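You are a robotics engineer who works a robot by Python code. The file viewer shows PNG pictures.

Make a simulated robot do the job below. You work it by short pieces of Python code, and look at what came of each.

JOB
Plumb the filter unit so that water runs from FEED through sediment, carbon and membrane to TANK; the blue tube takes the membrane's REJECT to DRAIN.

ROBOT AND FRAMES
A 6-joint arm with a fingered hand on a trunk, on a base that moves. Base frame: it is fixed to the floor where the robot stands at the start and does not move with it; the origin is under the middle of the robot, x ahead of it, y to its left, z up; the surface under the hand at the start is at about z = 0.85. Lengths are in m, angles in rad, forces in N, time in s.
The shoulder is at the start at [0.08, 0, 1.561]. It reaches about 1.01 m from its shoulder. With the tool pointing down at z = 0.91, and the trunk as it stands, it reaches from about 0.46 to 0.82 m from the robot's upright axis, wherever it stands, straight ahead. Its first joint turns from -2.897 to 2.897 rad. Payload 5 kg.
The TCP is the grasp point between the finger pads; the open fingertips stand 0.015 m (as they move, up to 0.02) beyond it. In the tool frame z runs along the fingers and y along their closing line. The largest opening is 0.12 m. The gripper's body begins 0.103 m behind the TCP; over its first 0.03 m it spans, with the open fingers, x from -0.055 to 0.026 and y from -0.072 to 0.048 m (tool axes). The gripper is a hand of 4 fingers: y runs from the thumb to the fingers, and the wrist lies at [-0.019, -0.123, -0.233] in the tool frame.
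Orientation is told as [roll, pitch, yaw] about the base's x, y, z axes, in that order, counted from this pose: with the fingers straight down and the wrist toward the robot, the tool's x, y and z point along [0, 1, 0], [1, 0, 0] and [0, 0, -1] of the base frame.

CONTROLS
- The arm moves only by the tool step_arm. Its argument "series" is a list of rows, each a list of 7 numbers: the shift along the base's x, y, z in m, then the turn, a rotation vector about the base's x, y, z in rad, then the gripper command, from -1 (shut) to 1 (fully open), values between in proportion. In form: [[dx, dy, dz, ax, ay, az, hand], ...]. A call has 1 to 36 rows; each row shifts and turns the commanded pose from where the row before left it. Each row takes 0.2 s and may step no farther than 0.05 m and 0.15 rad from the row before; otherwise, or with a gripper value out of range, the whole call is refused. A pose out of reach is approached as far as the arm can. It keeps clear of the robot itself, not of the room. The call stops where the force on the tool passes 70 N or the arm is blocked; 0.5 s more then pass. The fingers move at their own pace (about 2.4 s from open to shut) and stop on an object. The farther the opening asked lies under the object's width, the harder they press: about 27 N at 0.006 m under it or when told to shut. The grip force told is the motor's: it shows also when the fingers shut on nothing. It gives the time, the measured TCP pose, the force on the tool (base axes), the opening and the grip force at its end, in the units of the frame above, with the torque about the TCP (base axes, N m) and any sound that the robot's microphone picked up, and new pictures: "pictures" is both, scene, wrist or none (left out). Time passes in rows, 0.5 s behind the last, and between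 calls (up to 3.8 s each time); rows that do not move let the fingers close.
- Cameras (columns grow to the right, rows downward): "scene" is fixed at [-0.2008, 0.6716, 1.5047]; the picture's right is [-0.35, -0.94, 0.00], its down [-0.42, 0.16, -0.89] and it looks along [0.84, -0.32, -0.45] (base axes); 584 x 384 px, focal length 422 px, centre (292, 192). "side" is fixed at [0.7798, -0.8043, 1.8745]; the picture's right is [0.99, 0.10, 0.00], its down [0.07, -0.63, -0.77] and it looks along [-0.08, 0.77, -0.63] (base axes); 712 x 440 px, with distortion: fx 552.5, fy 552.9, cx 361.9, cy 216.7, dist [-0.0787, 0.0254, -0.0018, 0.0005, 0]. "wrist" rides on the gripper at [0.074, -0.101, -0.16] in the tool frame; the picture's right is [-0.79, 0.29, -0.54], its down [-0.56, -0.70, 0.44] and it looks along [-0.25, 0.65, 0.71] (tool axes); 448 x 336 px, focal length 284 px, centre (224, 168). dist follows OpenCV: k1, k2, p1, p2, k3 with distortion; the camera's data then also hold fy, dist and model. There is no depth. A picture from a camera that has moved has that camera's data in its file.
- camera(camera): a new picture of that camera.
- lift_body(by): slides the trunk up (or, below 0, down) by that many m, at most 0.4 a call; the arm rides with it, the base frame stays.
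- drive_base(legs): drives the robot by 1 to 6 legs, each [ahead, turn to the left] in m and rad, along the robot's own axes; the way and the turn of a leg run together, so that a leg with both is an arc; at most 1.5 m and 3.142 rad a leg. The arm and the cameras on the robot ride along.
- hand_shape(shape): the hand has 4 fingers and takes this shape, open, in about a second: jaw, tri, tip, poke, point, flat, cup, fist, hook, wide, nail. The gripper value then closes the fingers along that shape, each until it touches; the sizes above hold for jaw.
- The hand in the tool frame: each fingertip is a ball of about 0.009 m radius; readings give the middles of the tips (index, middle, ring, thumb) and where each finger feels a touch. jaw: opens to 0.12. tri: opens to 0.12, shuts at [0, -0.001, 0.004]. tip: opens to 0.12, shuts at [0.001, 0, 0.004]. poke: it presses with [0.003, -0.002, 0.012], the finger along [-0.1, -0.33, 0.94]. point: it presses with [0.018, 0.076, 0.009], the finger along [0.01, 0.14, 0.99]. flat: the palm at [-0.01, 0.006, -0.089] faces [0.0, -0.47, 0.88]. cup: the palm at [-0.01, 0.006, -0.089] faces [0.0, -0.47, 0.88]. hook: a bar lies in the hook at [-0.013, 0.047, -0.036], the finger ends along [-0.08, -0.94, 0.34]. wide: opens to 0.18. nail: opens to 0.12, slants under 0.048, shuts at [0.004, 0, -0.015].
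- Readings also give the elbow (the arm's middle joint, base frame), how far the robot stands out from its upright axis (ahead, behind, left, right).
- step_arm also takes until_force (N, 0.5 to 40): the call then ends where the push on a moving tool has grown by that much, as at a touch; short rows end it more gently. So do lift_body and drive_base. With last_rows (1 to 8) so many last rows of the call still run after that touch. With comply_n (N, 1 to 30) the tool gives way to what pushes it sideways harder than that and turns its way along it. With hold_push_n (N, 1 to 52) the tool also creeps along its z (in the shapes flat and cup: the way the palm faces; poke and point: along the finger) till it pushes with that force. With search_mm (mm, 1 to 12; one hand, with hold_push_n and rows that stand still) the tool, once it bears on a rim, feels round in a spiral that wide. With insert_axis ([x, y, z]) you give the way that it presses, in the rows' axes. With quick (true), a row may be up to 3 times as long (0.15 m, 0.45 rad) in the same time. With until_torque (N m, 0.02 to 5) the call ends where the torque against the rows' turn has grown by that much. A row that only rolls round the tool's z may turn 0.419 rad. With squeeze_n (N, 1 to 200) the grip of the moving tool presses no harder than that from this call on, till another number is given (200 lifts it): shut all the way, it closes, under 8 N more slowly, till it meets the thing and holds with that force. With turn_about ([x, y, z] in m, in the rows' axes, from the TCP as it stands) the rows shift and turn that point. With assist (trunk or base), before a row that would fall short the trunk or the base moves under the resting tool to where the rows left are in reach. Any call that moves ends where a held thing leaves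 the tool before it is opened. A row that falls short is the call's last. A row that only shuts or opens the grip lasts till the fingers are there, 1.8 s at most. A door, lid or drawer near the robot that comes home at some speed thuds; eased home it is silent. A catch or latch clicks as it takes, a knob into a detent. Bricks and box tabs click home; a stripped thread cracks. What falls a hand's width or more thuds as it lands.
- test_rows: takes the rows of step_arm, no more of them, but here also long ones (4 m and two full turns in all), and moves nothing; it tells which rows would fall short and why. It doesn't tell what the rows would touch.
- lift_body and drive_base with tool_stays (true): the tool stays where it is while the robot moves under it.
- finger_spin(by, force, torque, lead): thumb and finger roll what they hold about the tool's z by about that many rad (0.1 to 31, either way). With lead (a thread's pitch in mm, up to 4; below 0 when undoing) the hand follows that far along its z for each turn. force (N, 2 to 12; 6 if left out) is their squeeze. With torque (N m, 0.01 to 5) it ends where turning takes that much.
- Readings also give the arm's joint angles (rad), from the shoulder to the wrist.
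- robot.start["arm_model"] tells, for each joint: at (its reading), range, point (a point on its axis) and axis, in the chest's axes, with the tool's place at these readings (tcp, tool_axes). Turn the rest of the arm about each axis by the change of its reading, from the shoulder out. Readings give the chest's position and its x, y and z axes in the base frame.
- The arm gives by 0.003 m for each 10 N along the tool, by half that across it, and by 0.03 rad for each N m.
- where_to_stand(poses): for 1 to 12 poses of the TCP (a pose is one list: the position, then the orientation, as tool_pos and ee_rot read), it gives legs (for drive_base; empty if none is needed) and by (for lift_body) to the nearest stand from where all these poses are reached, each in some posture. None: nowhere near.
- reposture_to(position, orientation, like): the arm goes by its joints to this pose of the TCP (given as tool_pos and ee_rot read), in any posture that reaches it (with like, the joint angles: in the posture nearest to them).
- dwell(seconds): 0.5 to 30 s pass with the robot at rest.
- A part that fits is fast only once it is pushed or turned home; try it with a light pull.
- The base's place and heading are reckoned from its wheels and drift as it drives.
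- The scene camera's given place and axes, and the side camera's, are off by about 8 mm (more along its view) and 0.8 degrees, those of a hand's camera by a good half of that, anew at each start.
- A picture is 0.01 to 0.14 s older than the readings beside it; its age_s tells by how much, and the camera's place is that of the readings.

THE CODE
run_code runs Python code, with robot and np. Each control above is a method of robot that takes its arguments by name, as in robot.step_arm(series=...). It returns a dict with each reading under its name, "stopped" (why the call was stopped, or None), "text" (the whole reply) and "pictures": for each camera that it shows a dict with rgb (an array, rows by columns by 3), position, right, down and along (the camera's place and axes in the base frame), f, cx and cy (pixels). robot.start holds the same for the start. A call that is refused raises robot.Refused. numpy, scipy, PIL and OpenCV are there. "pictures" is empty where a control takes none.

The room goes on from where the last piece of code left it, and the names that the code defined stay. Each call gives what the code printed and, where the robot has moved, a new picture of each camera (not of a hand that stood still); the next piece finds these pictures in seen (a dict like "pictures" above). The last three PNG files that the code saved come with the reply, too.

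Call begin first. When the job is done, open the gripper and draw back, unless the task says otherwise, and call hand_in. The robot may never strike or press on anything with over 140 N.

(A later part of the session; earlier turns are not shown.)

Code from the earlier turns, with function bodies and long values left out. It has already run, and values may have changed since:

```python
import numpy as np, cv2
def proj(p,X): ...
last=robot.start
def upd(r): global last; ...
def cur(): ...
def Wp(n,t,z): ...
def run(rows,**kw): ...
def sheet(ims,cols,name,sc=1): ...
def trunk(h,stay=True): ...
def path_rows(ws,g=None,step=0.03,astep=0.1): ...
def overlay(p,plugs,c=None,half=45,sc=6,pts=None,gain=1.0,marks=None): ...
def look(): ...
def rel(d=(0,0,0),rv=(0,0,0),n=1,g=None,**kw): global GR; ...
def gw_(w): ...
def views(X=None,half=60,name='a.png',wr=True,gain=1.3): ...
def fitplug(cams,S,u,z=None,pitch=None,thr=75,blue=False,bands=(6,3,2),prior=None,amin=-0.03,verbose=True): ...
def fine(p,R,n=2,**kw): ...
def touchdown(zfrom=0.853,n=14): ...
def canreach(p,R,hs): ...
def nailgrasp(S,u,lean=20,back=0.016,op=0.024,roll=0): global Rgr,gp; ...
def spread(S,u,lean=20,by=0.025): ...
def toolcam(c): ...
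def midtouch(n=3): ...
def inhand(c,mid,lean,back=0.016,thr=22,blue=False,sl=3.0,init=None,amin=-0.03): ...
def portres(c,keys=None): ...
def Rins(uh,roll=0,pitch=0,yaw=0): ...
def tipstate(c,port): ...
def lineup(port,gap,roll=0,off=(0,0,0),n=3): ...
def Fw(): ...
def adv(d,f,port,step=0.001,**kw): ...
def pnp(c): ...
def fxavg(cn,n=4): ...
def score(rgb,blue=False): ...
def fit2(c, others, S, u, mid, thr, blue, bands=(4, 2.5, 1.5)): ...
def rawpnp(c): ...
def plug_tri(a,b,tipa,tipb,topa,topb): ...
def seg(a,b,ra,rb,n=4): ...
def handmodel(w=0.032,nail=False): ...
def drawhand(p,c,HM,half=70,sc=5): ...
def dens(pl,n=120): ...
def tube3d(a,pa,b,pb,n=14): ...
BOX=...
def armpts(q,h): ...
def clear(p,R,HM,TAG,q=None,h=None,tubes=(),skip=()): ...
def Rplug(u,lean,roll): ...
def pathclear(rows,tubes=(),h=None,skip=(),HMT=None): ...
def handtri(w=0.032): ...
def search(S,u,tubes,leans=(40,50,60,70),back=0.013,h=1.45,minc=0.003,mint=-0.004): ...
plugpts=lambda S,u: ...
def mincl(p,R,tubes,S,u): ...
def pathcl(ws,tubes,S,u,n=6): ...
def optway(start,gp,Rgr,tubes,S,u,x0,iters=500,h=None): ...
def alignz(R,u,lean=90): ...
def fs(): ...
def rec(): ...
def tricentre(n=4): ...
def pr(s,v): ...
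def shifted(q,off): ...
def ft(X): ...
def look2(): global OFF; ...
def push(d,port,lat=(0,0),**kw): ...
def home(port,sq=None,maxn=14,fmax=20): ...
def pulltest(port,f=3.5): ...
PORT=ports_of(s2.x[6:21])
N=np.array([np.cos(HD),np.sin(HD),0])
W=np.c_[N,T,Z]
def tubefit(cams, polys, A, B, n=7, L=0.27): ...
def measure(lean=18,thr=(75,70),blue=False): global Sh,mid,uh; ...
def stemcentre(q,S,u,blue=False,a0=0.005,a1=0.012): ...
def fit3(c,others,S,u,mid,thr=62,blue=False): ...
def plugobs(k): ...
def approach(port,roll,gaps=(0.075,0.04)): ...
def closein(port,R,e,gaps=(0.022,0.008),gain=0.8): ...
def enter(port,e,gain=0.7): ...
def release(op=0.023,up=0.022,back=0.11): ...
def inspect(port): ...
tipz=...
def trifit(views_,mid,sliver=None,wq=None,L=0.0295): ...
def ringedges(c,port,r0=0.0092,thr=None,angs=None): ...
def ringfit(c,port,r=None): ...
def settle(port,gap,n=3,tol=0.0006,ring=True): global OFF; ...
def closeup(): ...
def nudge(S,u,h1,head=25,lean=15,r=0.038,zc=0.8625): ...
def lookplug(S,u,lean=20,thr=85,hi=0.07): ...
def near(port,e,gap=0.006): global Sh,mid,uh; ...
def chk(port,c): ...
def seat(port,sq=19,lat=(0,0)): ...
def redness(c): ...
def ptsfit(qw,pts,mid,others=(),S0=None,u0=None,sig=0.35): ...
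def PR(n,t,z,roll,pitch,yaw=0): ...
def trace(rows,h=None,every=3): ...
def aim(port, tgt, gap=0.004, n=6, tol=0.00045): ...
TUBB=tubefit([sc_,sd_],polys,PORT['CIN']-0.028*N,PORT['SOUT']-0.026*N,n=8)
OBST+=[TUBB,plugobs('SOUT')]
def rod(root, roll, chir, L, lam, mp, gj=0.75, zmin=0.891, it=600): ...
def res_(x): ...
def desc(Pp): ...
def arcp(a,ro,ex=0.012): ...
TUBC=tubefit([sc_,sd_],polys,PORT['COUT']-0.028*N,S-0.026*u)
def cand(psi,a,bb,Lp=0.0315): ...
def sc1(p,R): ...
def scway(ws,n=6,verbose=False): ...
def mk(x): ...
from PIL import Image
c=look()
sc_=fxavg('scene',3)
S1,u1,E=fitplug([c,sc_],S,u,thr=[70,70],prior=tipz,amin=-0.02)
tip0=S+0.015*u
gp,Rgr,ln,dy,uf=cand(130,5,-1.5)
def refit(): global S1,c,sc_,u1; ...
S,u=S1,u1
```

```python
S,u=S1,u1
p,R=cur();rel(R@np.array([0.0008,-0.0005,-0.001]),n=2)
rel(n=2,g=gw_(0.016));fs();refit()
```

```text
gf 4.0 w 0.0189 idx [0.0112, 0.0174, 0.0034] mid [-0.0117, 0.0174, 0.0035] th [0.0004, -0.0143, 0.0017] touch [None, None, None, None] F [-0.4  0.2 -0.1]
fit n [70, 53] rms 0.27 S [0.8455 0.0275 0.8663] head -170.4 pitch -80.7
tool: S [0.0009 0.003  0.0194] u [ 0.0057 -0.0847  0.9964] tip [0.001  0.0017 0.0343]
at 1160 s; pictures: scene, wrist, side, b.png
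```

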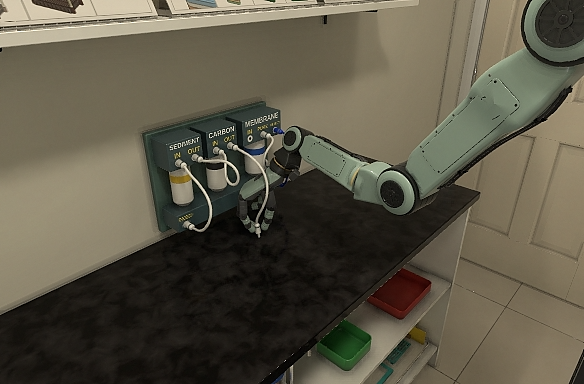

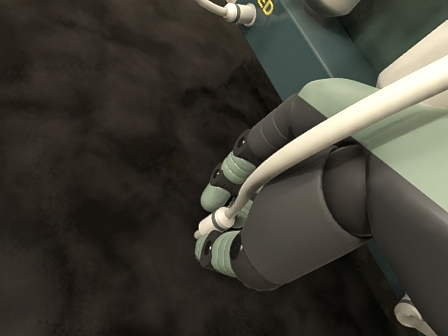

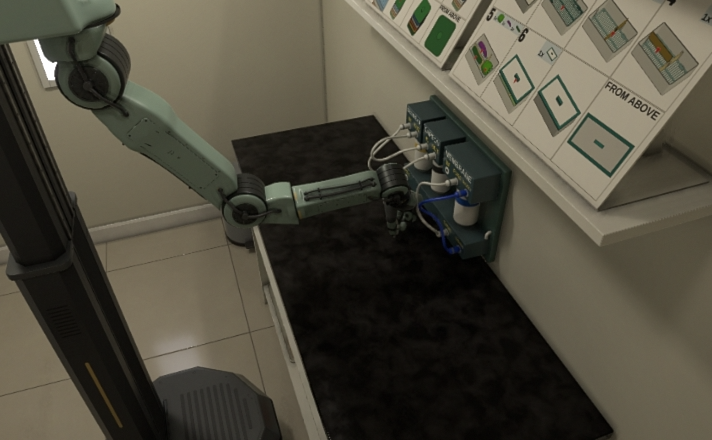

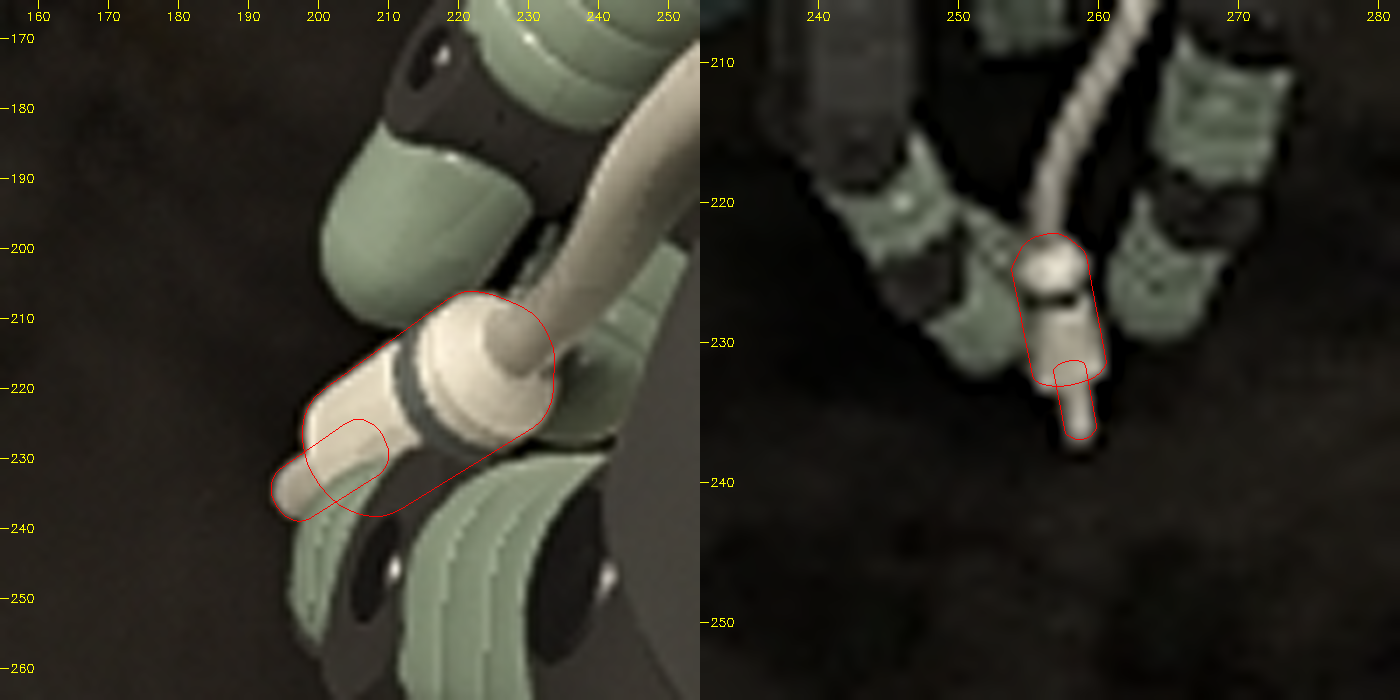

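```python
S,u=S1,u1
rel(n=3,g=-1,squeeze_n=4);fs();rel(n=3,g=-1,squeeze_n=7);fs();refit()
```

```text
gf 3.4 w 0.0035 idx [0.012, 0.0113, 0.005] mid [-0.0118, 0.0118, 0.0053] th [-0.0003, -0.0128, 0.0041] touch [[0.0066, 0.0068, 0.0037], [-0.0064, 0.0071, 0.0055], None, [0.0005, -0.0051, 0.0049]] F [-0.1  0.3 -0.2]
   gf 7.0 w 0.0013 idx [0.012, 0.0113, 0.005] mid [-0.0118, 0.0118, 0.0053] th [-0.0003, -0.0128, 0.0041] touch [[0.0061, 0.007, 0.005], [-0.0063, 0.007, 0.0058], None, [0.0005, -0.0053, 0.0045]] F [-0.4  0.1 -0.2]
fit n [47, 36] rms 0.25 S [0.8453 0.026  0.8666] head -141.3 pitch -87.1
tool: S [-0.0001  0.0018  0.0191] u [-0.0755  0.0045  0.9971] tip [-0.0012  0.0019  0.034 ]
at 1163 s; pictures: scene, wrist, side, b.png
```

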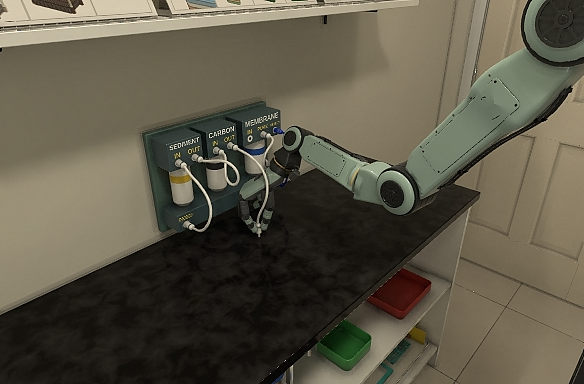

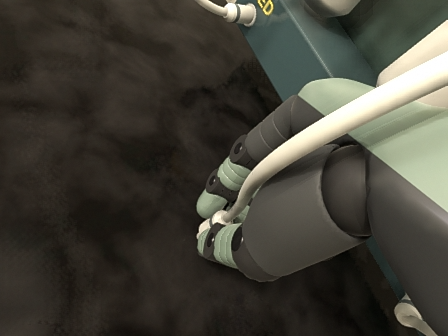

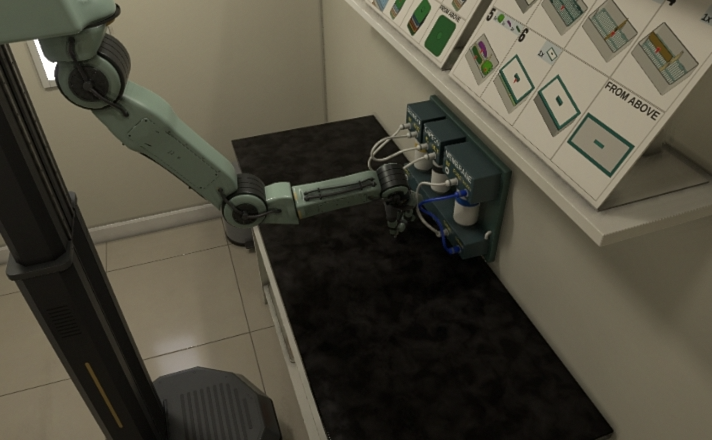

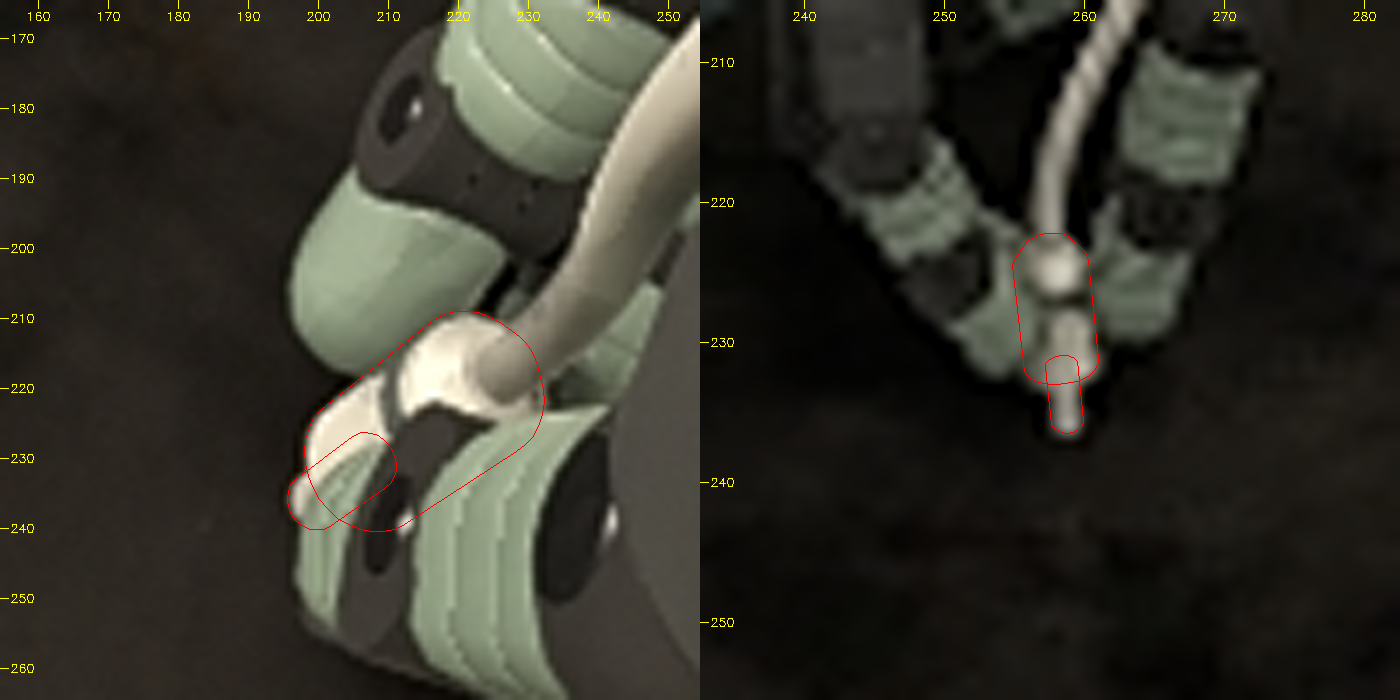

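```python
rel(Wp(-0.004,0,0.009),n=3,until_force=3);fs()
mid=tricentre()
Sh=np.array([-0.0001,0.0018,0.0191]);uh=np.array([-0.05,0.0,1.]);uh/=np.linalg.norm(uh)
print('tube len',np.linalg.norm(np.diff(TUBC,axis=0),axis=1).sum(),np.round(TUBC[[0,-1]]@W,3),len(TUBC))
print('TUBB len',np.linalg.norm(np.diff(TUBB,axis=0),axis=1).sum())
HM,TAG=handtri(0.006)
print(BOX)
c=look();Image.fromarray(overlay(c,[(c['tp']+c['tR']@Sh,c['tR']@uh)],c=(210,220),half=30,sc=12)).save('a.png')
```

```text
gf 7.4 w 0.0013 idx [0.012, 0.0113, 0.005] mid [-0.0118, 0.0118, 0.0053] th [-0.0003, -0.0128, 0.0041] touch [[0.0055, 0.0073, 0.0047], [-0.0052, 0.0077, 0.0055], None, [0.0012, -0.0051, 0.0036]] F [-0.4  0.3  0. ]
touch [[0.0057, 0.006925, 0.004975], [-0.005925, 0.0067, 0.005725000000000001], [-0.000125, -0.004824999999999999, 0.00375]] centre [-0.      0.0025] res [0.0002 0.0002 0.0002]
tube len 0.28625769845725135 [[0.918 0.026 1.1  ]
 [0.859 0.029 0.889]] 80
TUBB len 0.2837219130729095
{'table': ((0.49, -0.75, 0.5), (1.1, 0.72, 0.851)), 'wall': ((1.035, -1, 0), (1.3, 1, 2)), 'bar': ((0.945, -0.178, 0.905), (1.04, 0.215, 0.96)), 'heads': ((0.945, -0.177, 1.082), (1.04, 0.215, 1.158)), 'bottles': ((0.955, -0.13, 0.95), (1.04, 0.2, 1.09)), 'plate': ((1.015, -0.2, 0.89), (1.04, 0.23, 1.185)), 'shelf': ((0.77, -0.75, 1.425), (1.1, 0.8, 1.9))}
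at 1166 s; pictures: scene, wrist, side, a.png
```

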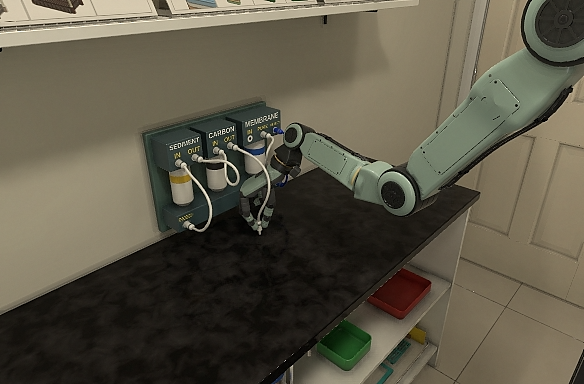

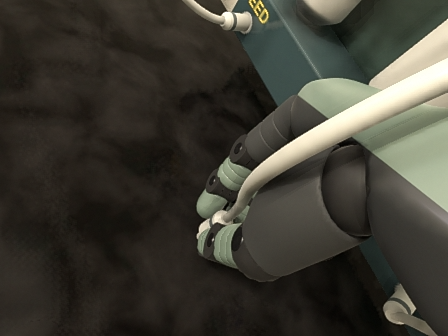

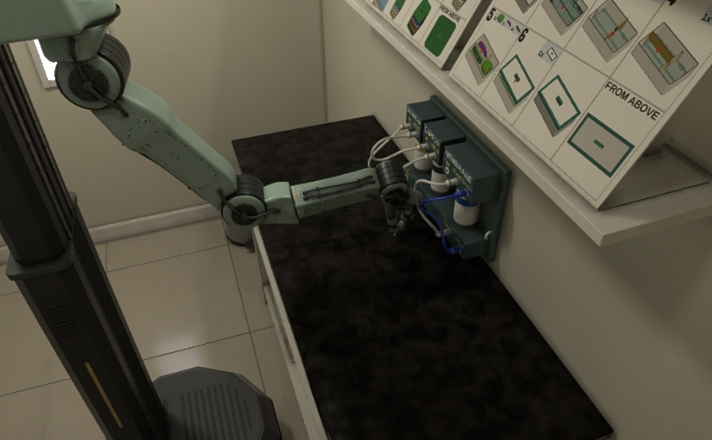

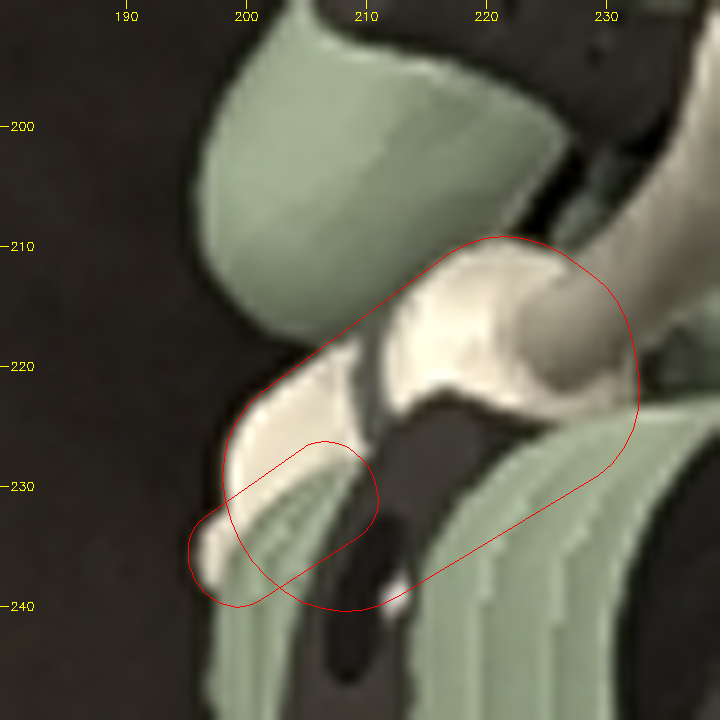

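```python
ws=[PR(0.815,0.018,0.915,-125,78),PR(0.78,0.012,0.97,-130,48,8),PR(0.785,0.005,1.04,-135,25,10),PR(0.78,-0.005,1.11,-150,3,10),PR(0.80,-0.035,1.10,-195,0,-5)]
for h in (1.46,1.40):
    rows=path_rows(ws,step=0.015,astep=0.07);print(pathclear(rows,OBST,h=h));trace(rows,h=h,every=4)
tip=Sh+0.015*uh
for roll in (-165,-180,-195,-210,-225):
    R=Rins(uh,roll)
    for g_ in (-0.04,0,0.015):
        pf=PORT['MIN']+g_*N-R@tip;print(roll,g_,['%.3f %s'%x for x in clear(pf,R,HM,TAG,None,None,OBST)],end=' | ')
    print()
```

```text
rows 39 env 0.034 table:mid@0 tube 0.012 palm@0 margin 0.32 [ 0.35  0.    2.01  1.05 -1.07 -2.68]
True
0 [0.837 0.023 0.899] [ 0.14  0.44  1.31  0.49 -1.35 -0.82] dq 0.09
4 [0.815 0.018 0.915] [ 0.17  0.24  1.59  0.54 -1.2  -0.84] dq 0.06
8 [0.799 0.015 0.939] [ 0.23  0.13  1.71  0.73 -1.1  -1.1 ] dq 0.07
12 [0.784 0.013 0.964] [ 0.3   0.04  1.77  0.98 -1.05 -1.43] dq 0.09
16 [0.782 0.008 1.005] [ 0.36  0.    1.78  1.27 -1.02 -1.77] dq 0.09
20 [0.784 0.004 1.05 ] [ 0.4   0.    1.76  1.52 -1.05 -2.11] dq 0.07
24 [ 0.781 -0.002  1.09 ] [ 0.43  0.01  1.76  1.67 -1.12 -2.39] dq 0.07
28 [ 0.783 -0.01   1.108] [ 0.44  0.03  1.8   1.62 -1.16 -2.54] dq 0.05
32 [ 0.79  -0.02   1.105] [ 0.42  0.02  1.9   1.4  -1.14 -2.59] dq 0.06
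36 [ 0.797 -0.03   1.102] [ 0.38  0.01  1.97  1.17 -1.1  -2.65] dq 0.06
38 [ 0.8   -0.035  1.1  ] [ 0.35  0.    2.01  1.05 -1.07 -2.68] dq 0.06
  rows 39 env 0.034 table:mid@0 tube 0.012 palm@0 margin 0.44 [ 0.35  0.06  2.13  0.97 -1.17 -2.51]
True
0 [0.837 0.023 0.899] [ 0.14  0.46  1.45  0.48 -1.49 -0.74] dq 0.23
4 [0.815 0.018 0.915] [ 0.17  0.28  1.72  0.51 -1.35 -0.75] dq 0.06
8 [0.799 0.015 0.939] [ 0.23  0.16  1.85  0.68 -1.24 -0.98] dq 0.06
12 [0.784 0.013 0.964] [ 0.3   0.07  1.91  0.91 -1.15 -1.27] dq 0.08
16 [0.782 0.008 1.005] [ 0.36  0.03  1.93  1.17 -1.08 -1.58] dq 0.08
20 [0.784 0.004 1.05 ] [ 0.4   0.03  1.91  1.43 -1.07 -1.91] dq 0.07
24 [ 0.781 -0.002  1.09 ] [ 0.43  0.04  1.91  1.58 -1.11 -2.19] dq 0.07
28 [ 0.783 -0.01   1.108] [ 0.44  0.06  1.94  1.54 -1.16 -2.35] dq 0.05
32 [ 0.79  -0.02   1.105] [ 0.42  0.07  2.03  1.32 -1.17 -2.4 ] dq 0.06
36 [ 0.797 -0.03   1.102] [ 0.38  0.07  2.1   1.09 -1.17 -2.47] dq 0.06
38 [ 0.8   -0.035  1.1  ] [ 0.35  0.06  2.13  0.97 -1.17 -2.51] dq 0.06
-165 -0.04 ['0.059 heads:mid', '0.007 th'] | -165 0 ['0.019 heads:mid', '-0.007 th'] | -165 0.015 ['0.004 heads:mid', '-0.012 th'] | 
-180 -0.04 ['0.059 heads:mid', '0.013 th'] | -180 0 ['0.019 heads:mid', '-0.000 th'] | -180 0.015 ['0.004 heads:mid', '-0.004 th'] | 
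-195 -0.04 ['0.059 heads:mid', '0.018 th'] | -195 0 ['0.019 heads:mid', '0.008 th'] | -195 0.015 ['0.004 heads:mid', '0.005 th'] | 
-210 -0.04 ['0.059 heads:mid', '0.023 th'] | -210 0 ['0.019 heads:mid', '0.016 th'] | -210 0.015 ['0.004 heads:mid', '0.012 th'] | 
-225 -0.04 ['0.059 heads:mid', '0.025 idx'] | -225 0 ['0.019 heads:mid', '0.024 th'] | -225 0.015 ['0.004 heads:mid', '0.019 th'] |
at 1166 s; pictures: none, as the robot has not moved
```

```python
run(path_rows(ws[:1],step=0.008,astep=0.05),until_force=4);fs()
run(path_rows(ws[1:2],step=0.012,astep=0.06),until_force=4);fs();print(cur()[0]@W)
views(Wp(0.82,0.01,1.0),half=60)
```

```text
gf 7.4 w 0.0013 idx [0.012, 0.0113, 0.005] mid [-0.0118, 0.0118, 0.0053] th [-0.0003, -0.0128, 0.0041] touch [[0.0062, 0.0065, 0.0051], [-0.0059, 0.0061, 0.0065], None, [-0.0003, -0.0045, 0.0039]] F [ 1.  -0.1  0. ]
STOPPED stopped in row 3: the force on the tool changed by as much as was asked; the commanded pose now lies on the row's line, as far along as the tool got
   gf 6.8 w 0.0013 idx [0.012, 0.0113, 0.005] mid [-0.0118, 0.0118, 0.0053] th [-0.0003, -0.0128, 0.0041] touch [[0.0059, 0.0068, 0.0051], [-0.0057, 0.0076, 0.0074], None, [0.0001, -0.0052, 0.0047]] F [ 1.7 -0.4  0.6]
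[0.8102 0.0171 0.9248]
at 1169 s; pictures: scene, wrist, side, a.png
```

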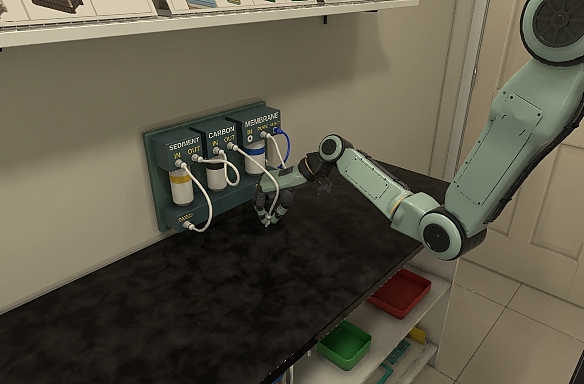

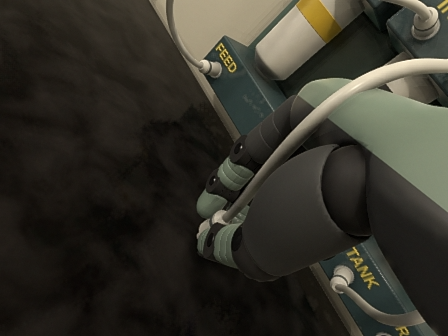

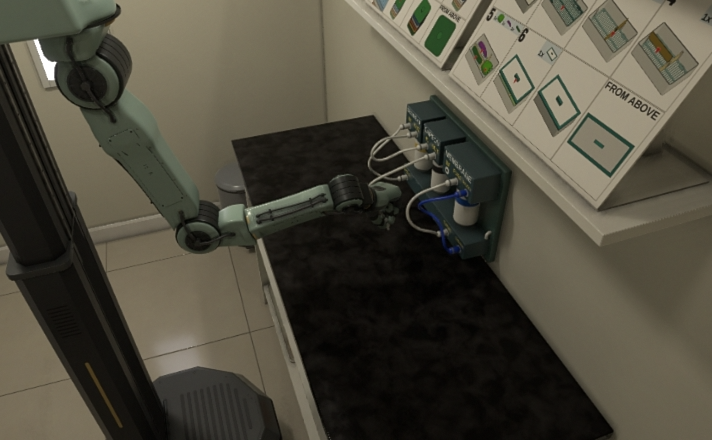

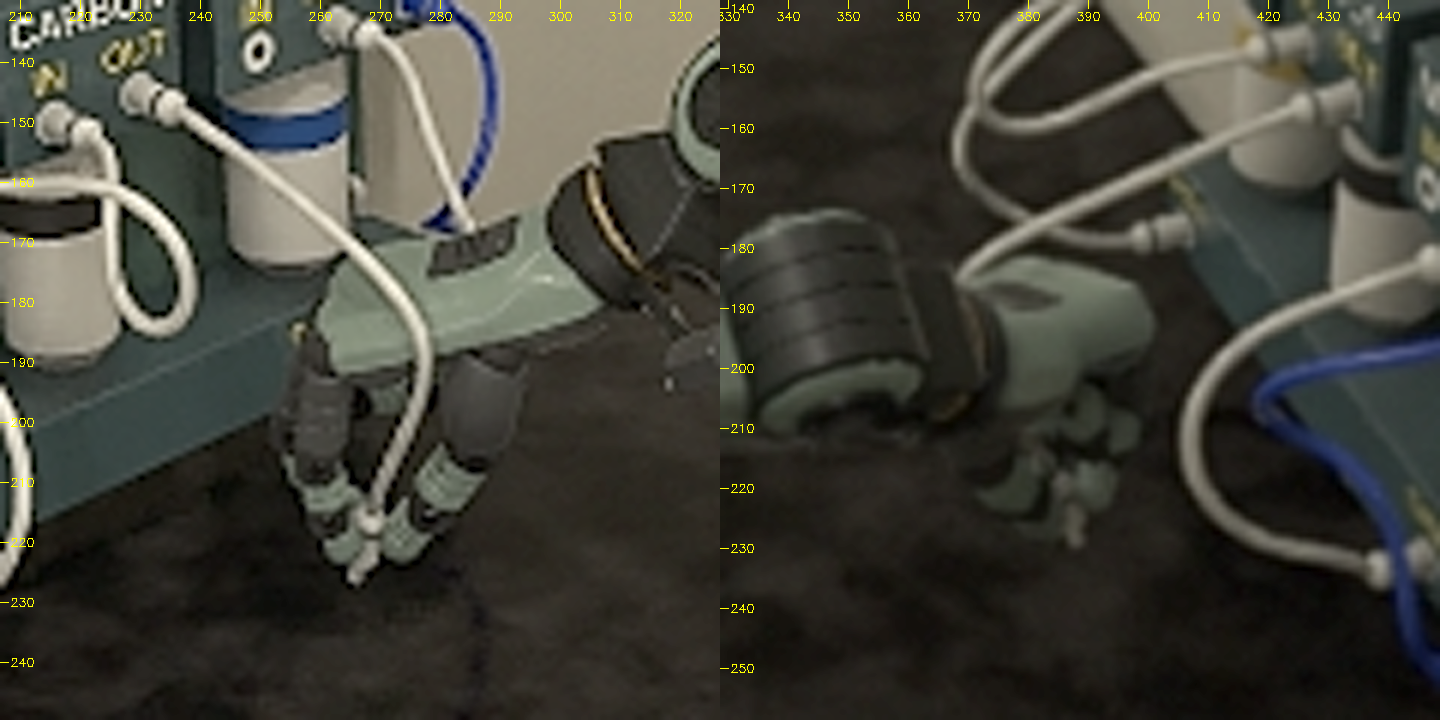

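```python
rows=path_rows([PR(0.815,0.005,0.945,-95,68)],step=0.008,astep=0.05);print(pathclear(rows,OBST))
run(rows,until_force=4);fs();print(cur()[0]@W)
views(Wp(0.82,0.01,1.0),half=60)
```

```text
rows 12 env 0.060 table:th@0 tube 0.025 palm@11 margin 0.77 [ 0.09  0.06  1.8   0.23 -0.85 -0.24]
True
   gf 7.2 w 0.0014 idx [0.012, 0.0113, 0.005] mid [-0.0118, 0.0118, 0.0053] th [0.0001, -0.0118, 0.0039] touch [[0.0064, 0.0071, 0.0049], [-0.0056, 0.0074, 0.0068], None, [-0.0001, -0.0061, 0.0038]] F [ 0.3 -0.9  0.2]
[0.8155 0.0065 0.9464]
at 1172 s; pictures: scene, wrist, side, a.png
```

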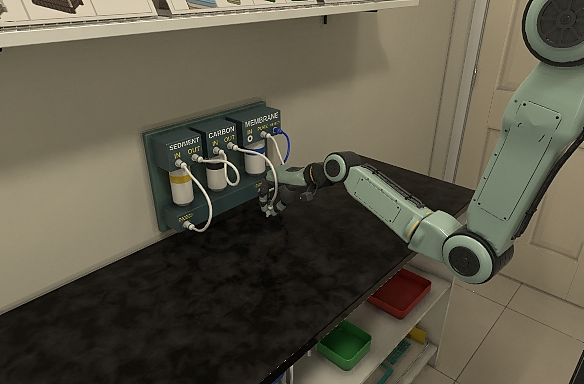

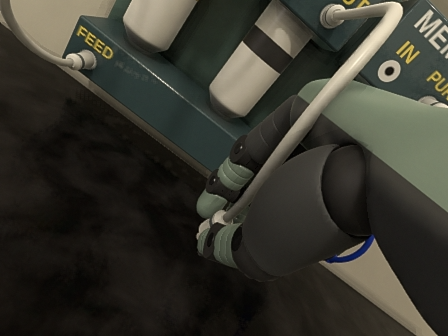

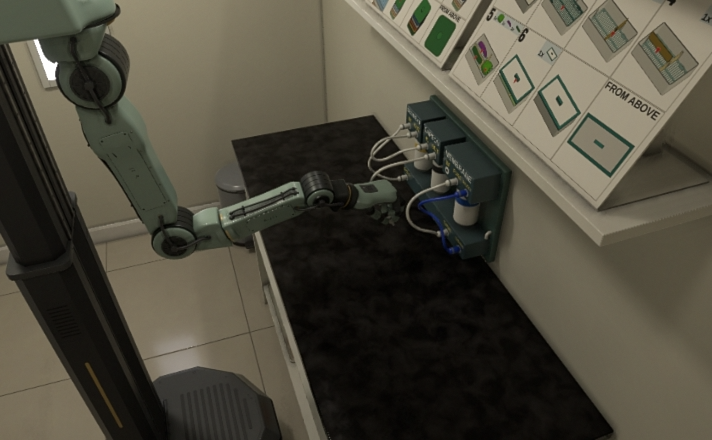

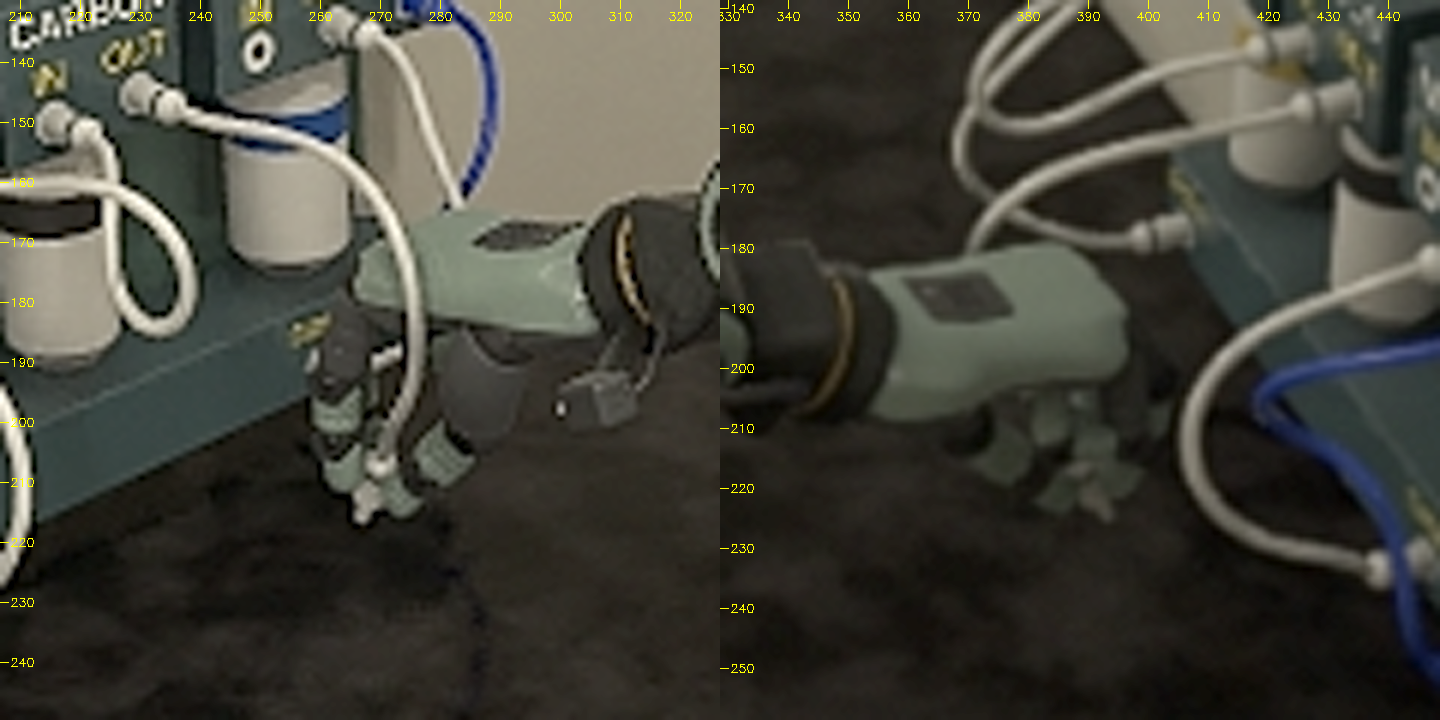

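```python
ws=[PR(0.79,0.0,1.00,-112,42,10),PR(0.785,0.0,1.055,-122,20,12),PR(0.78,-0.005,1.11,-140,3,12),PR(0.80,-0.035,1.10,-200,0,-5)]
for h in (1.46,1.40):
    rows=path_rows(ws,step=0.015,astep=0.07);print(pathclear(rows,OBST,h=h));trace(rows,h=h,every=3)
```

```text
rows 40 env 0.084 table:th@0 tube 0.031 ring@0 margin 0.31 [ 0.34  0.01  2.03  0.97 -1.09 -2.69]
True
0 [0.813 0.006 0.952] [ 0.11  0.04  1.81  0.3  -0.81 -0.34] dq 0.09
3 [0.805 0.004 0.968] [ 0.18 -0.    1.83  0.58 -0.74 -0.69] dq 0.12
6 [0.798 0.002 0.984] [ 0.25 -0.03  1.82  0.91 -0.74 -1.08] dq 0.13
9 [0.79 0.   1.  ] [ 0.32 -0.03  1.79  1.2  -0.83 -1.43] dq 0.11
12 [0.788 0.    1.024] [ 0.36 -0.04  1.77  1.44 -0.85 -1.73] dq 0.10
15 [0.786 0.    1.047] [ 0.38 -0.03  1.72  1.66 -0.93 -2.  ] dq 0.09
18 [ 0.784 -0.001  1.071] [ 0.41 -0.01  1.7   1.77 -1.01 -2.2 ] dq 0.06
21 [ 0.781 -0.004  1.094] [ 0.42  0.01  1.7   1.83 -1.1  -2.37] dq 0.05
24 [ 0.781 -0.007  1.109] [ 0.44  0.03  1.71  1.8  -1.16 -2.49] dq 0.05
27 [ 0.785 -0.012  1.107] [ 0.44  0.03  1.79  1.64 -1.16 -2.52] dq 0.05
30 [ 0.789 -0.018  1.106] [ 0.44  0.03  1.86  1.48 -1.15 -2.56] dq 0.05
33 [ 0.793 -0.024  1.104] [ 0.41  0.02  1.92  1.32 -1.14 -2.6 ] dq 0.06
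36 [ 0.796 -0.029  1.102] [ 0.38  0.02  1.98  1.14 -1.12 -2.64] dq 0.06
39 [ 0.8   -0.035  1.1  ] [ 0.34  0.01  2.03  0.97 -1.09 -2.69] dq 0.06
  rows 40 env 0.084 table:th@0 tube 0.031 ring@0 margin 0.42 [ 0.34  0.07  2.15  0.9  -1.2  -2.53]
True
0 [0.813 0.006 0.952] [ 0.11  0.08  1.95  0.26 -0.97 -0.28] dq 0.15
3 [0.805 0.004 0.968] [ 0.18  0.03  1.97  0.5  -0.89 -0.56] dq 0.10
6 [0.798 0.002 0.984] [ 0.25 -0.    1.97  0.78 -0.86 -0.89] dq 0.11
9 [0.79 0.   1.  ] [ 0.32 -0.01  1.95  1.07 -0.9  -1.22] dq 0.10
12 [0.788 0.    1.024] [ 0.36 -0.02  1.92  1.3  -0.89 -1.5 ] dq 0.09
15 [0.786 0.    1.047] [ 0.38 -0.01  1.88  1.53 -0.92 -1.78] dq 0.09
18 [ 0.784 -0.001  1.071] [ 0.41  0.    1.86  1.66 -0.99 -1.99] dq 0.07
21 [ 0.781 -0.004  1.094] [ 0.42  0.03  1.85  1.73 -1.06 -2.18] dq 0.06
24 [ 0.781 -0.007  1.109] [ 0.44  0.05  1.87  1.72 -1.12 -2.3 ] dq 0.05
27 [ 0.785 -0.012  1.107] [ 0.44  0.06  1.93  1.56 -1.15 -2.33] dq 0.05
30 [ 0.789 -0.018  1.106] [ 0.44  0.07  1.99  1.41 -1.17 -2.37] dq 0.05
33 [ 0.793 -0.024  1.104] [ 0.41  0.08  2.05  1.24 -1.19 -2.41] dq 0.05
36 [ 0.796 -0.029  1.102] [ 0.38  0.08  2.1   1.07 -1.2  -2.47] dq 0.06
39 [ 0.8   -0.035  1.1  ] [ 0.34  0.07  2.15  0.9  -1.2  -2.53] dq 0.06
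at 1172 s; pictures: none, as the robot has not moved
```

```python
trunk(1.40)
run(path_rows(ws[:1],step=0.012,astep=0.06),until_force=4);fs();print(cur()[0]@W)
RA=rec()
if not last['stopped']:
    run(path_rows(ws[1:2],step=0.012,astep=0.06),until_force=4);fs();print(cur()[0]@W)
    RB=rec()
views(Wp(0.82,0.01,1.06),half=60)
```

```text
gf 6.6 w 0.0014 idx [0.012, 0.0113, 0.005] mid [-0.0118, 0.0118, 0.0053] th [0.0001, -0.0118, 0.0039] touch [[0.0063, 0.0071, 0.0049], [-0.006, 0.0062, 0.0064], None, [-0.0004, -0.0055, 0.0041]] F [ 0.6 -0.7 -0.6]
[ 0.7893 -0.0002  0.9964]
   gf 7.1 w 0.0014 idx [0.012, 0.0113, 0.005] mid [-0.0118, 0.0118, 0.0053] th [0.0001, -0.0118, 0.0039] touch [[0.0061, 0.008, 0.0048], [-0.0057, 0.0072, 0.006], None, [-0.0002, -0.005, 0.0038]] F [ 0.  -1.1  0.2]
[0.7854 0.0018 1.0574]
at 1180 s; pictures: scene, wrist, side, a.png
```

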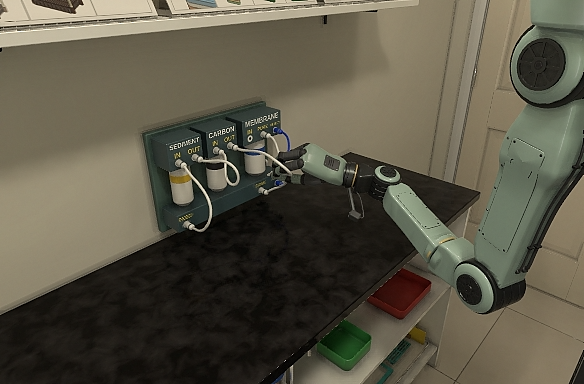

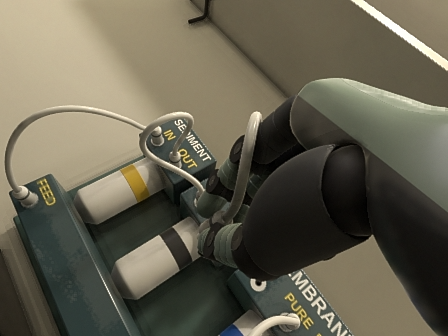

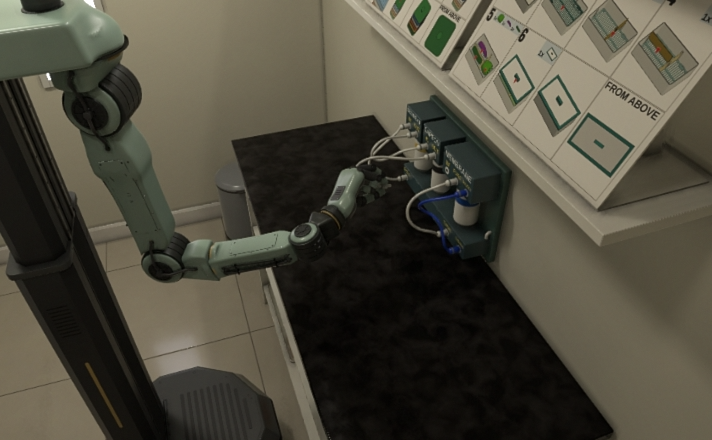

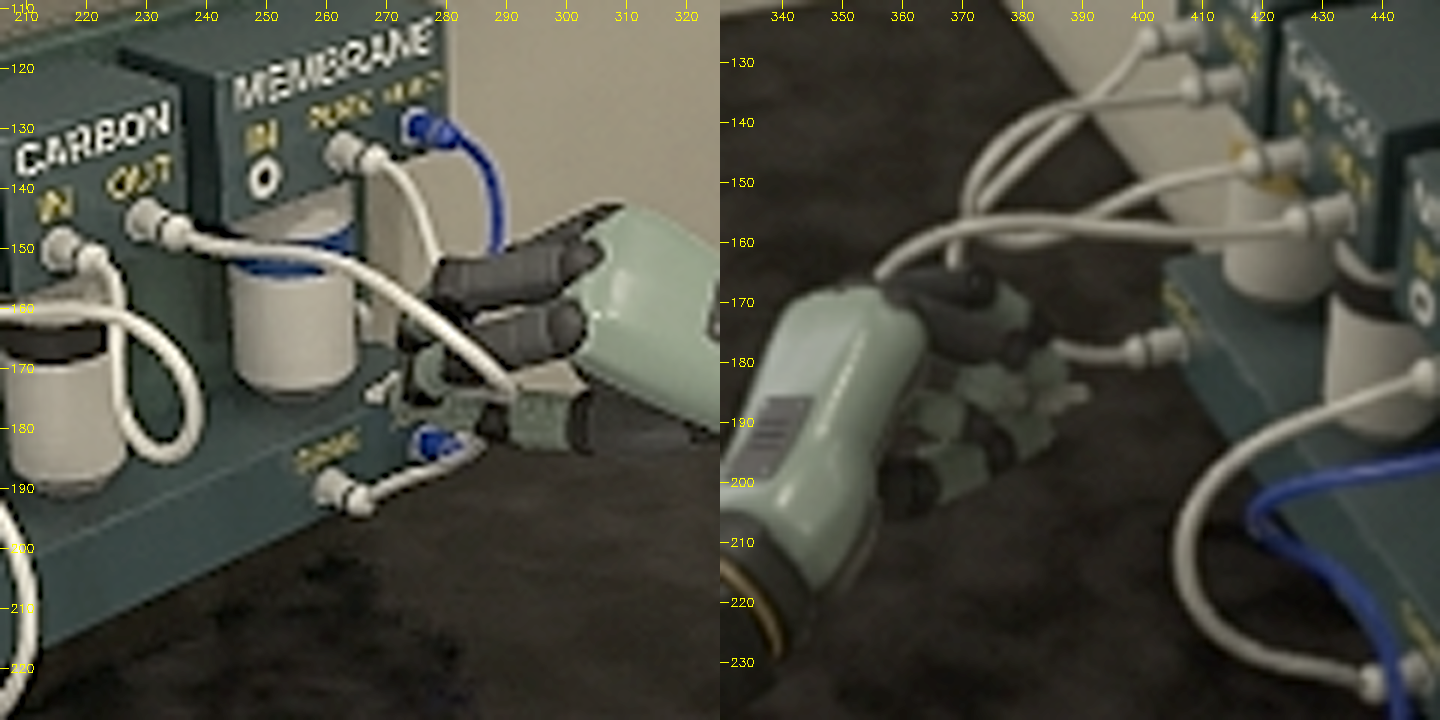

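```python
rows=path_rows([PR(0.785,-0.02,1.125,-138,0,12)],step=0.012,astep=0.06);print(pathclear(rows,OBST))
run(rows,until_force=4);fs();print(cur()[0]@W)
RC=rec()
views(Wp(0.82,0.0,1.1),half=60)
```

```text
rows 8 env 0.123 table:cam@1 tube 0.070 th@1 margin 0.67 [ 0.46  0.07  1.8   1.86 -1.13 -2.33]
True
   gf 6.6 w 0.0014 idx [0.012, 0.0113, 0.005] mid [-0.0118, 0.0118, 0.0053] th [0.0001, -0.0118, 0.0039] touch [[0.0063, 0.0069, 0.0044], [-0.0055, 0.0072, 0.0072], None, [0.0006, -0.0052, 0.0034]] F [ 0.3 -0.7  0. ]
[ 0.7856 -0.0192  1.1219]
at 1184 s; pictures: scene, wrist, side, a.png
```

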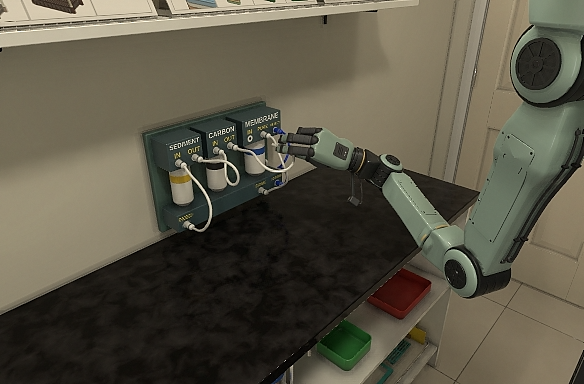

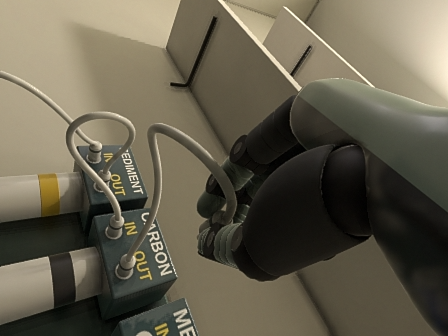

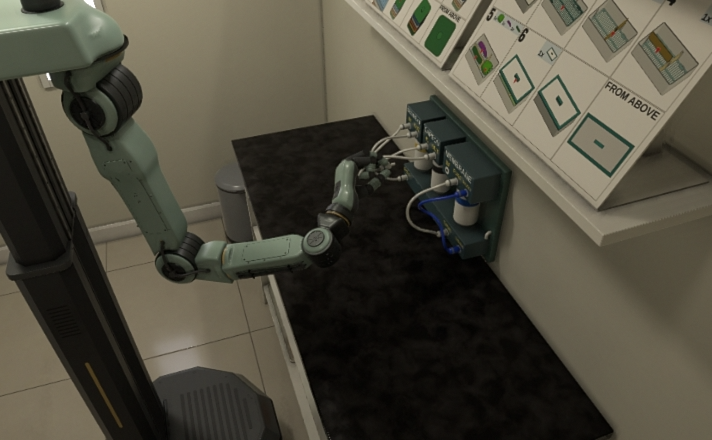

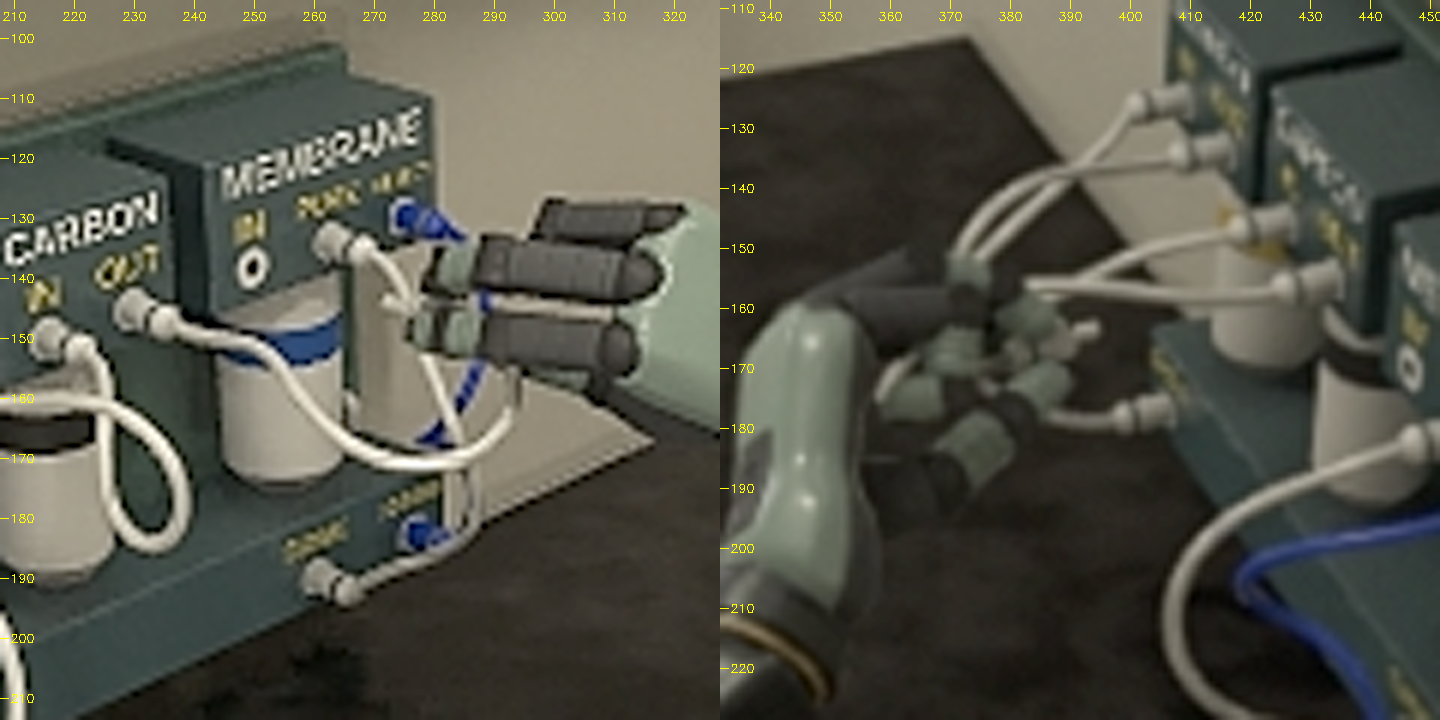

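```python
rows=path_rows([PR(0.795,-0.04,1.105,-200,0,0)],step=0.012,astep=0.06);print(pathclear(rows,OBST))
run(rows,until_force=4);fs();print(cur()[0]@W)
RD=rec();mid=tricentre()
def shw(Rs,Sx,ux,name='a.png'):
    ims=[]
    for r_ in Rs:
        ims+=[overlay(r_[0],[(Sx,ux)],c=(208,222),half=22,sc=10,gain=1.4),overlay(r_[1],[(Sx,ux)],c=proj(r_[1],Sx),half=11,sc=20,gain=1.8),overlay(r_[2],[(Sx,ux)],c=proj(r_[2],Sx),half=11,sc=20,gain=1.2)]
    sheet(ims,3,name)
shw([RA,RB,RD],Sh,uh)
```

```text
rows 19 env 0.131 table:cam@0 tube 0.060 idx@18 margin 0.40 [ 0.4   0.1   2.12  1.02 -1.3  -2.6 ]
True
   gf 6.5 w 0.0014 idx [0.012, 0.0113, 0.005] mid [-0.0118, 0.0118, 0.0053] th [0.0001, -0.0118, 0.0039] touch [[0.0062, 0.0076, 0.0042], [-0.0049, 0.0067, 0.0058], None, [0.0006, -0.0053, 0.0042]] F [ 0.6 -0.3 -0.1]
[ 0.7934 -0.0417  1.1043]
touch [[0.0058000000000000005, 0.007, 0.005175], [-0.0059499999999999996, 0.0072, 0.0060999999999999995], [0.001, -0.00535, 0.0042]] centre [-0.0001  0.0023] res [0.0004 0.0005 0.0006]
at 1191 s; pictures: scene, wrist, side, a.png
```

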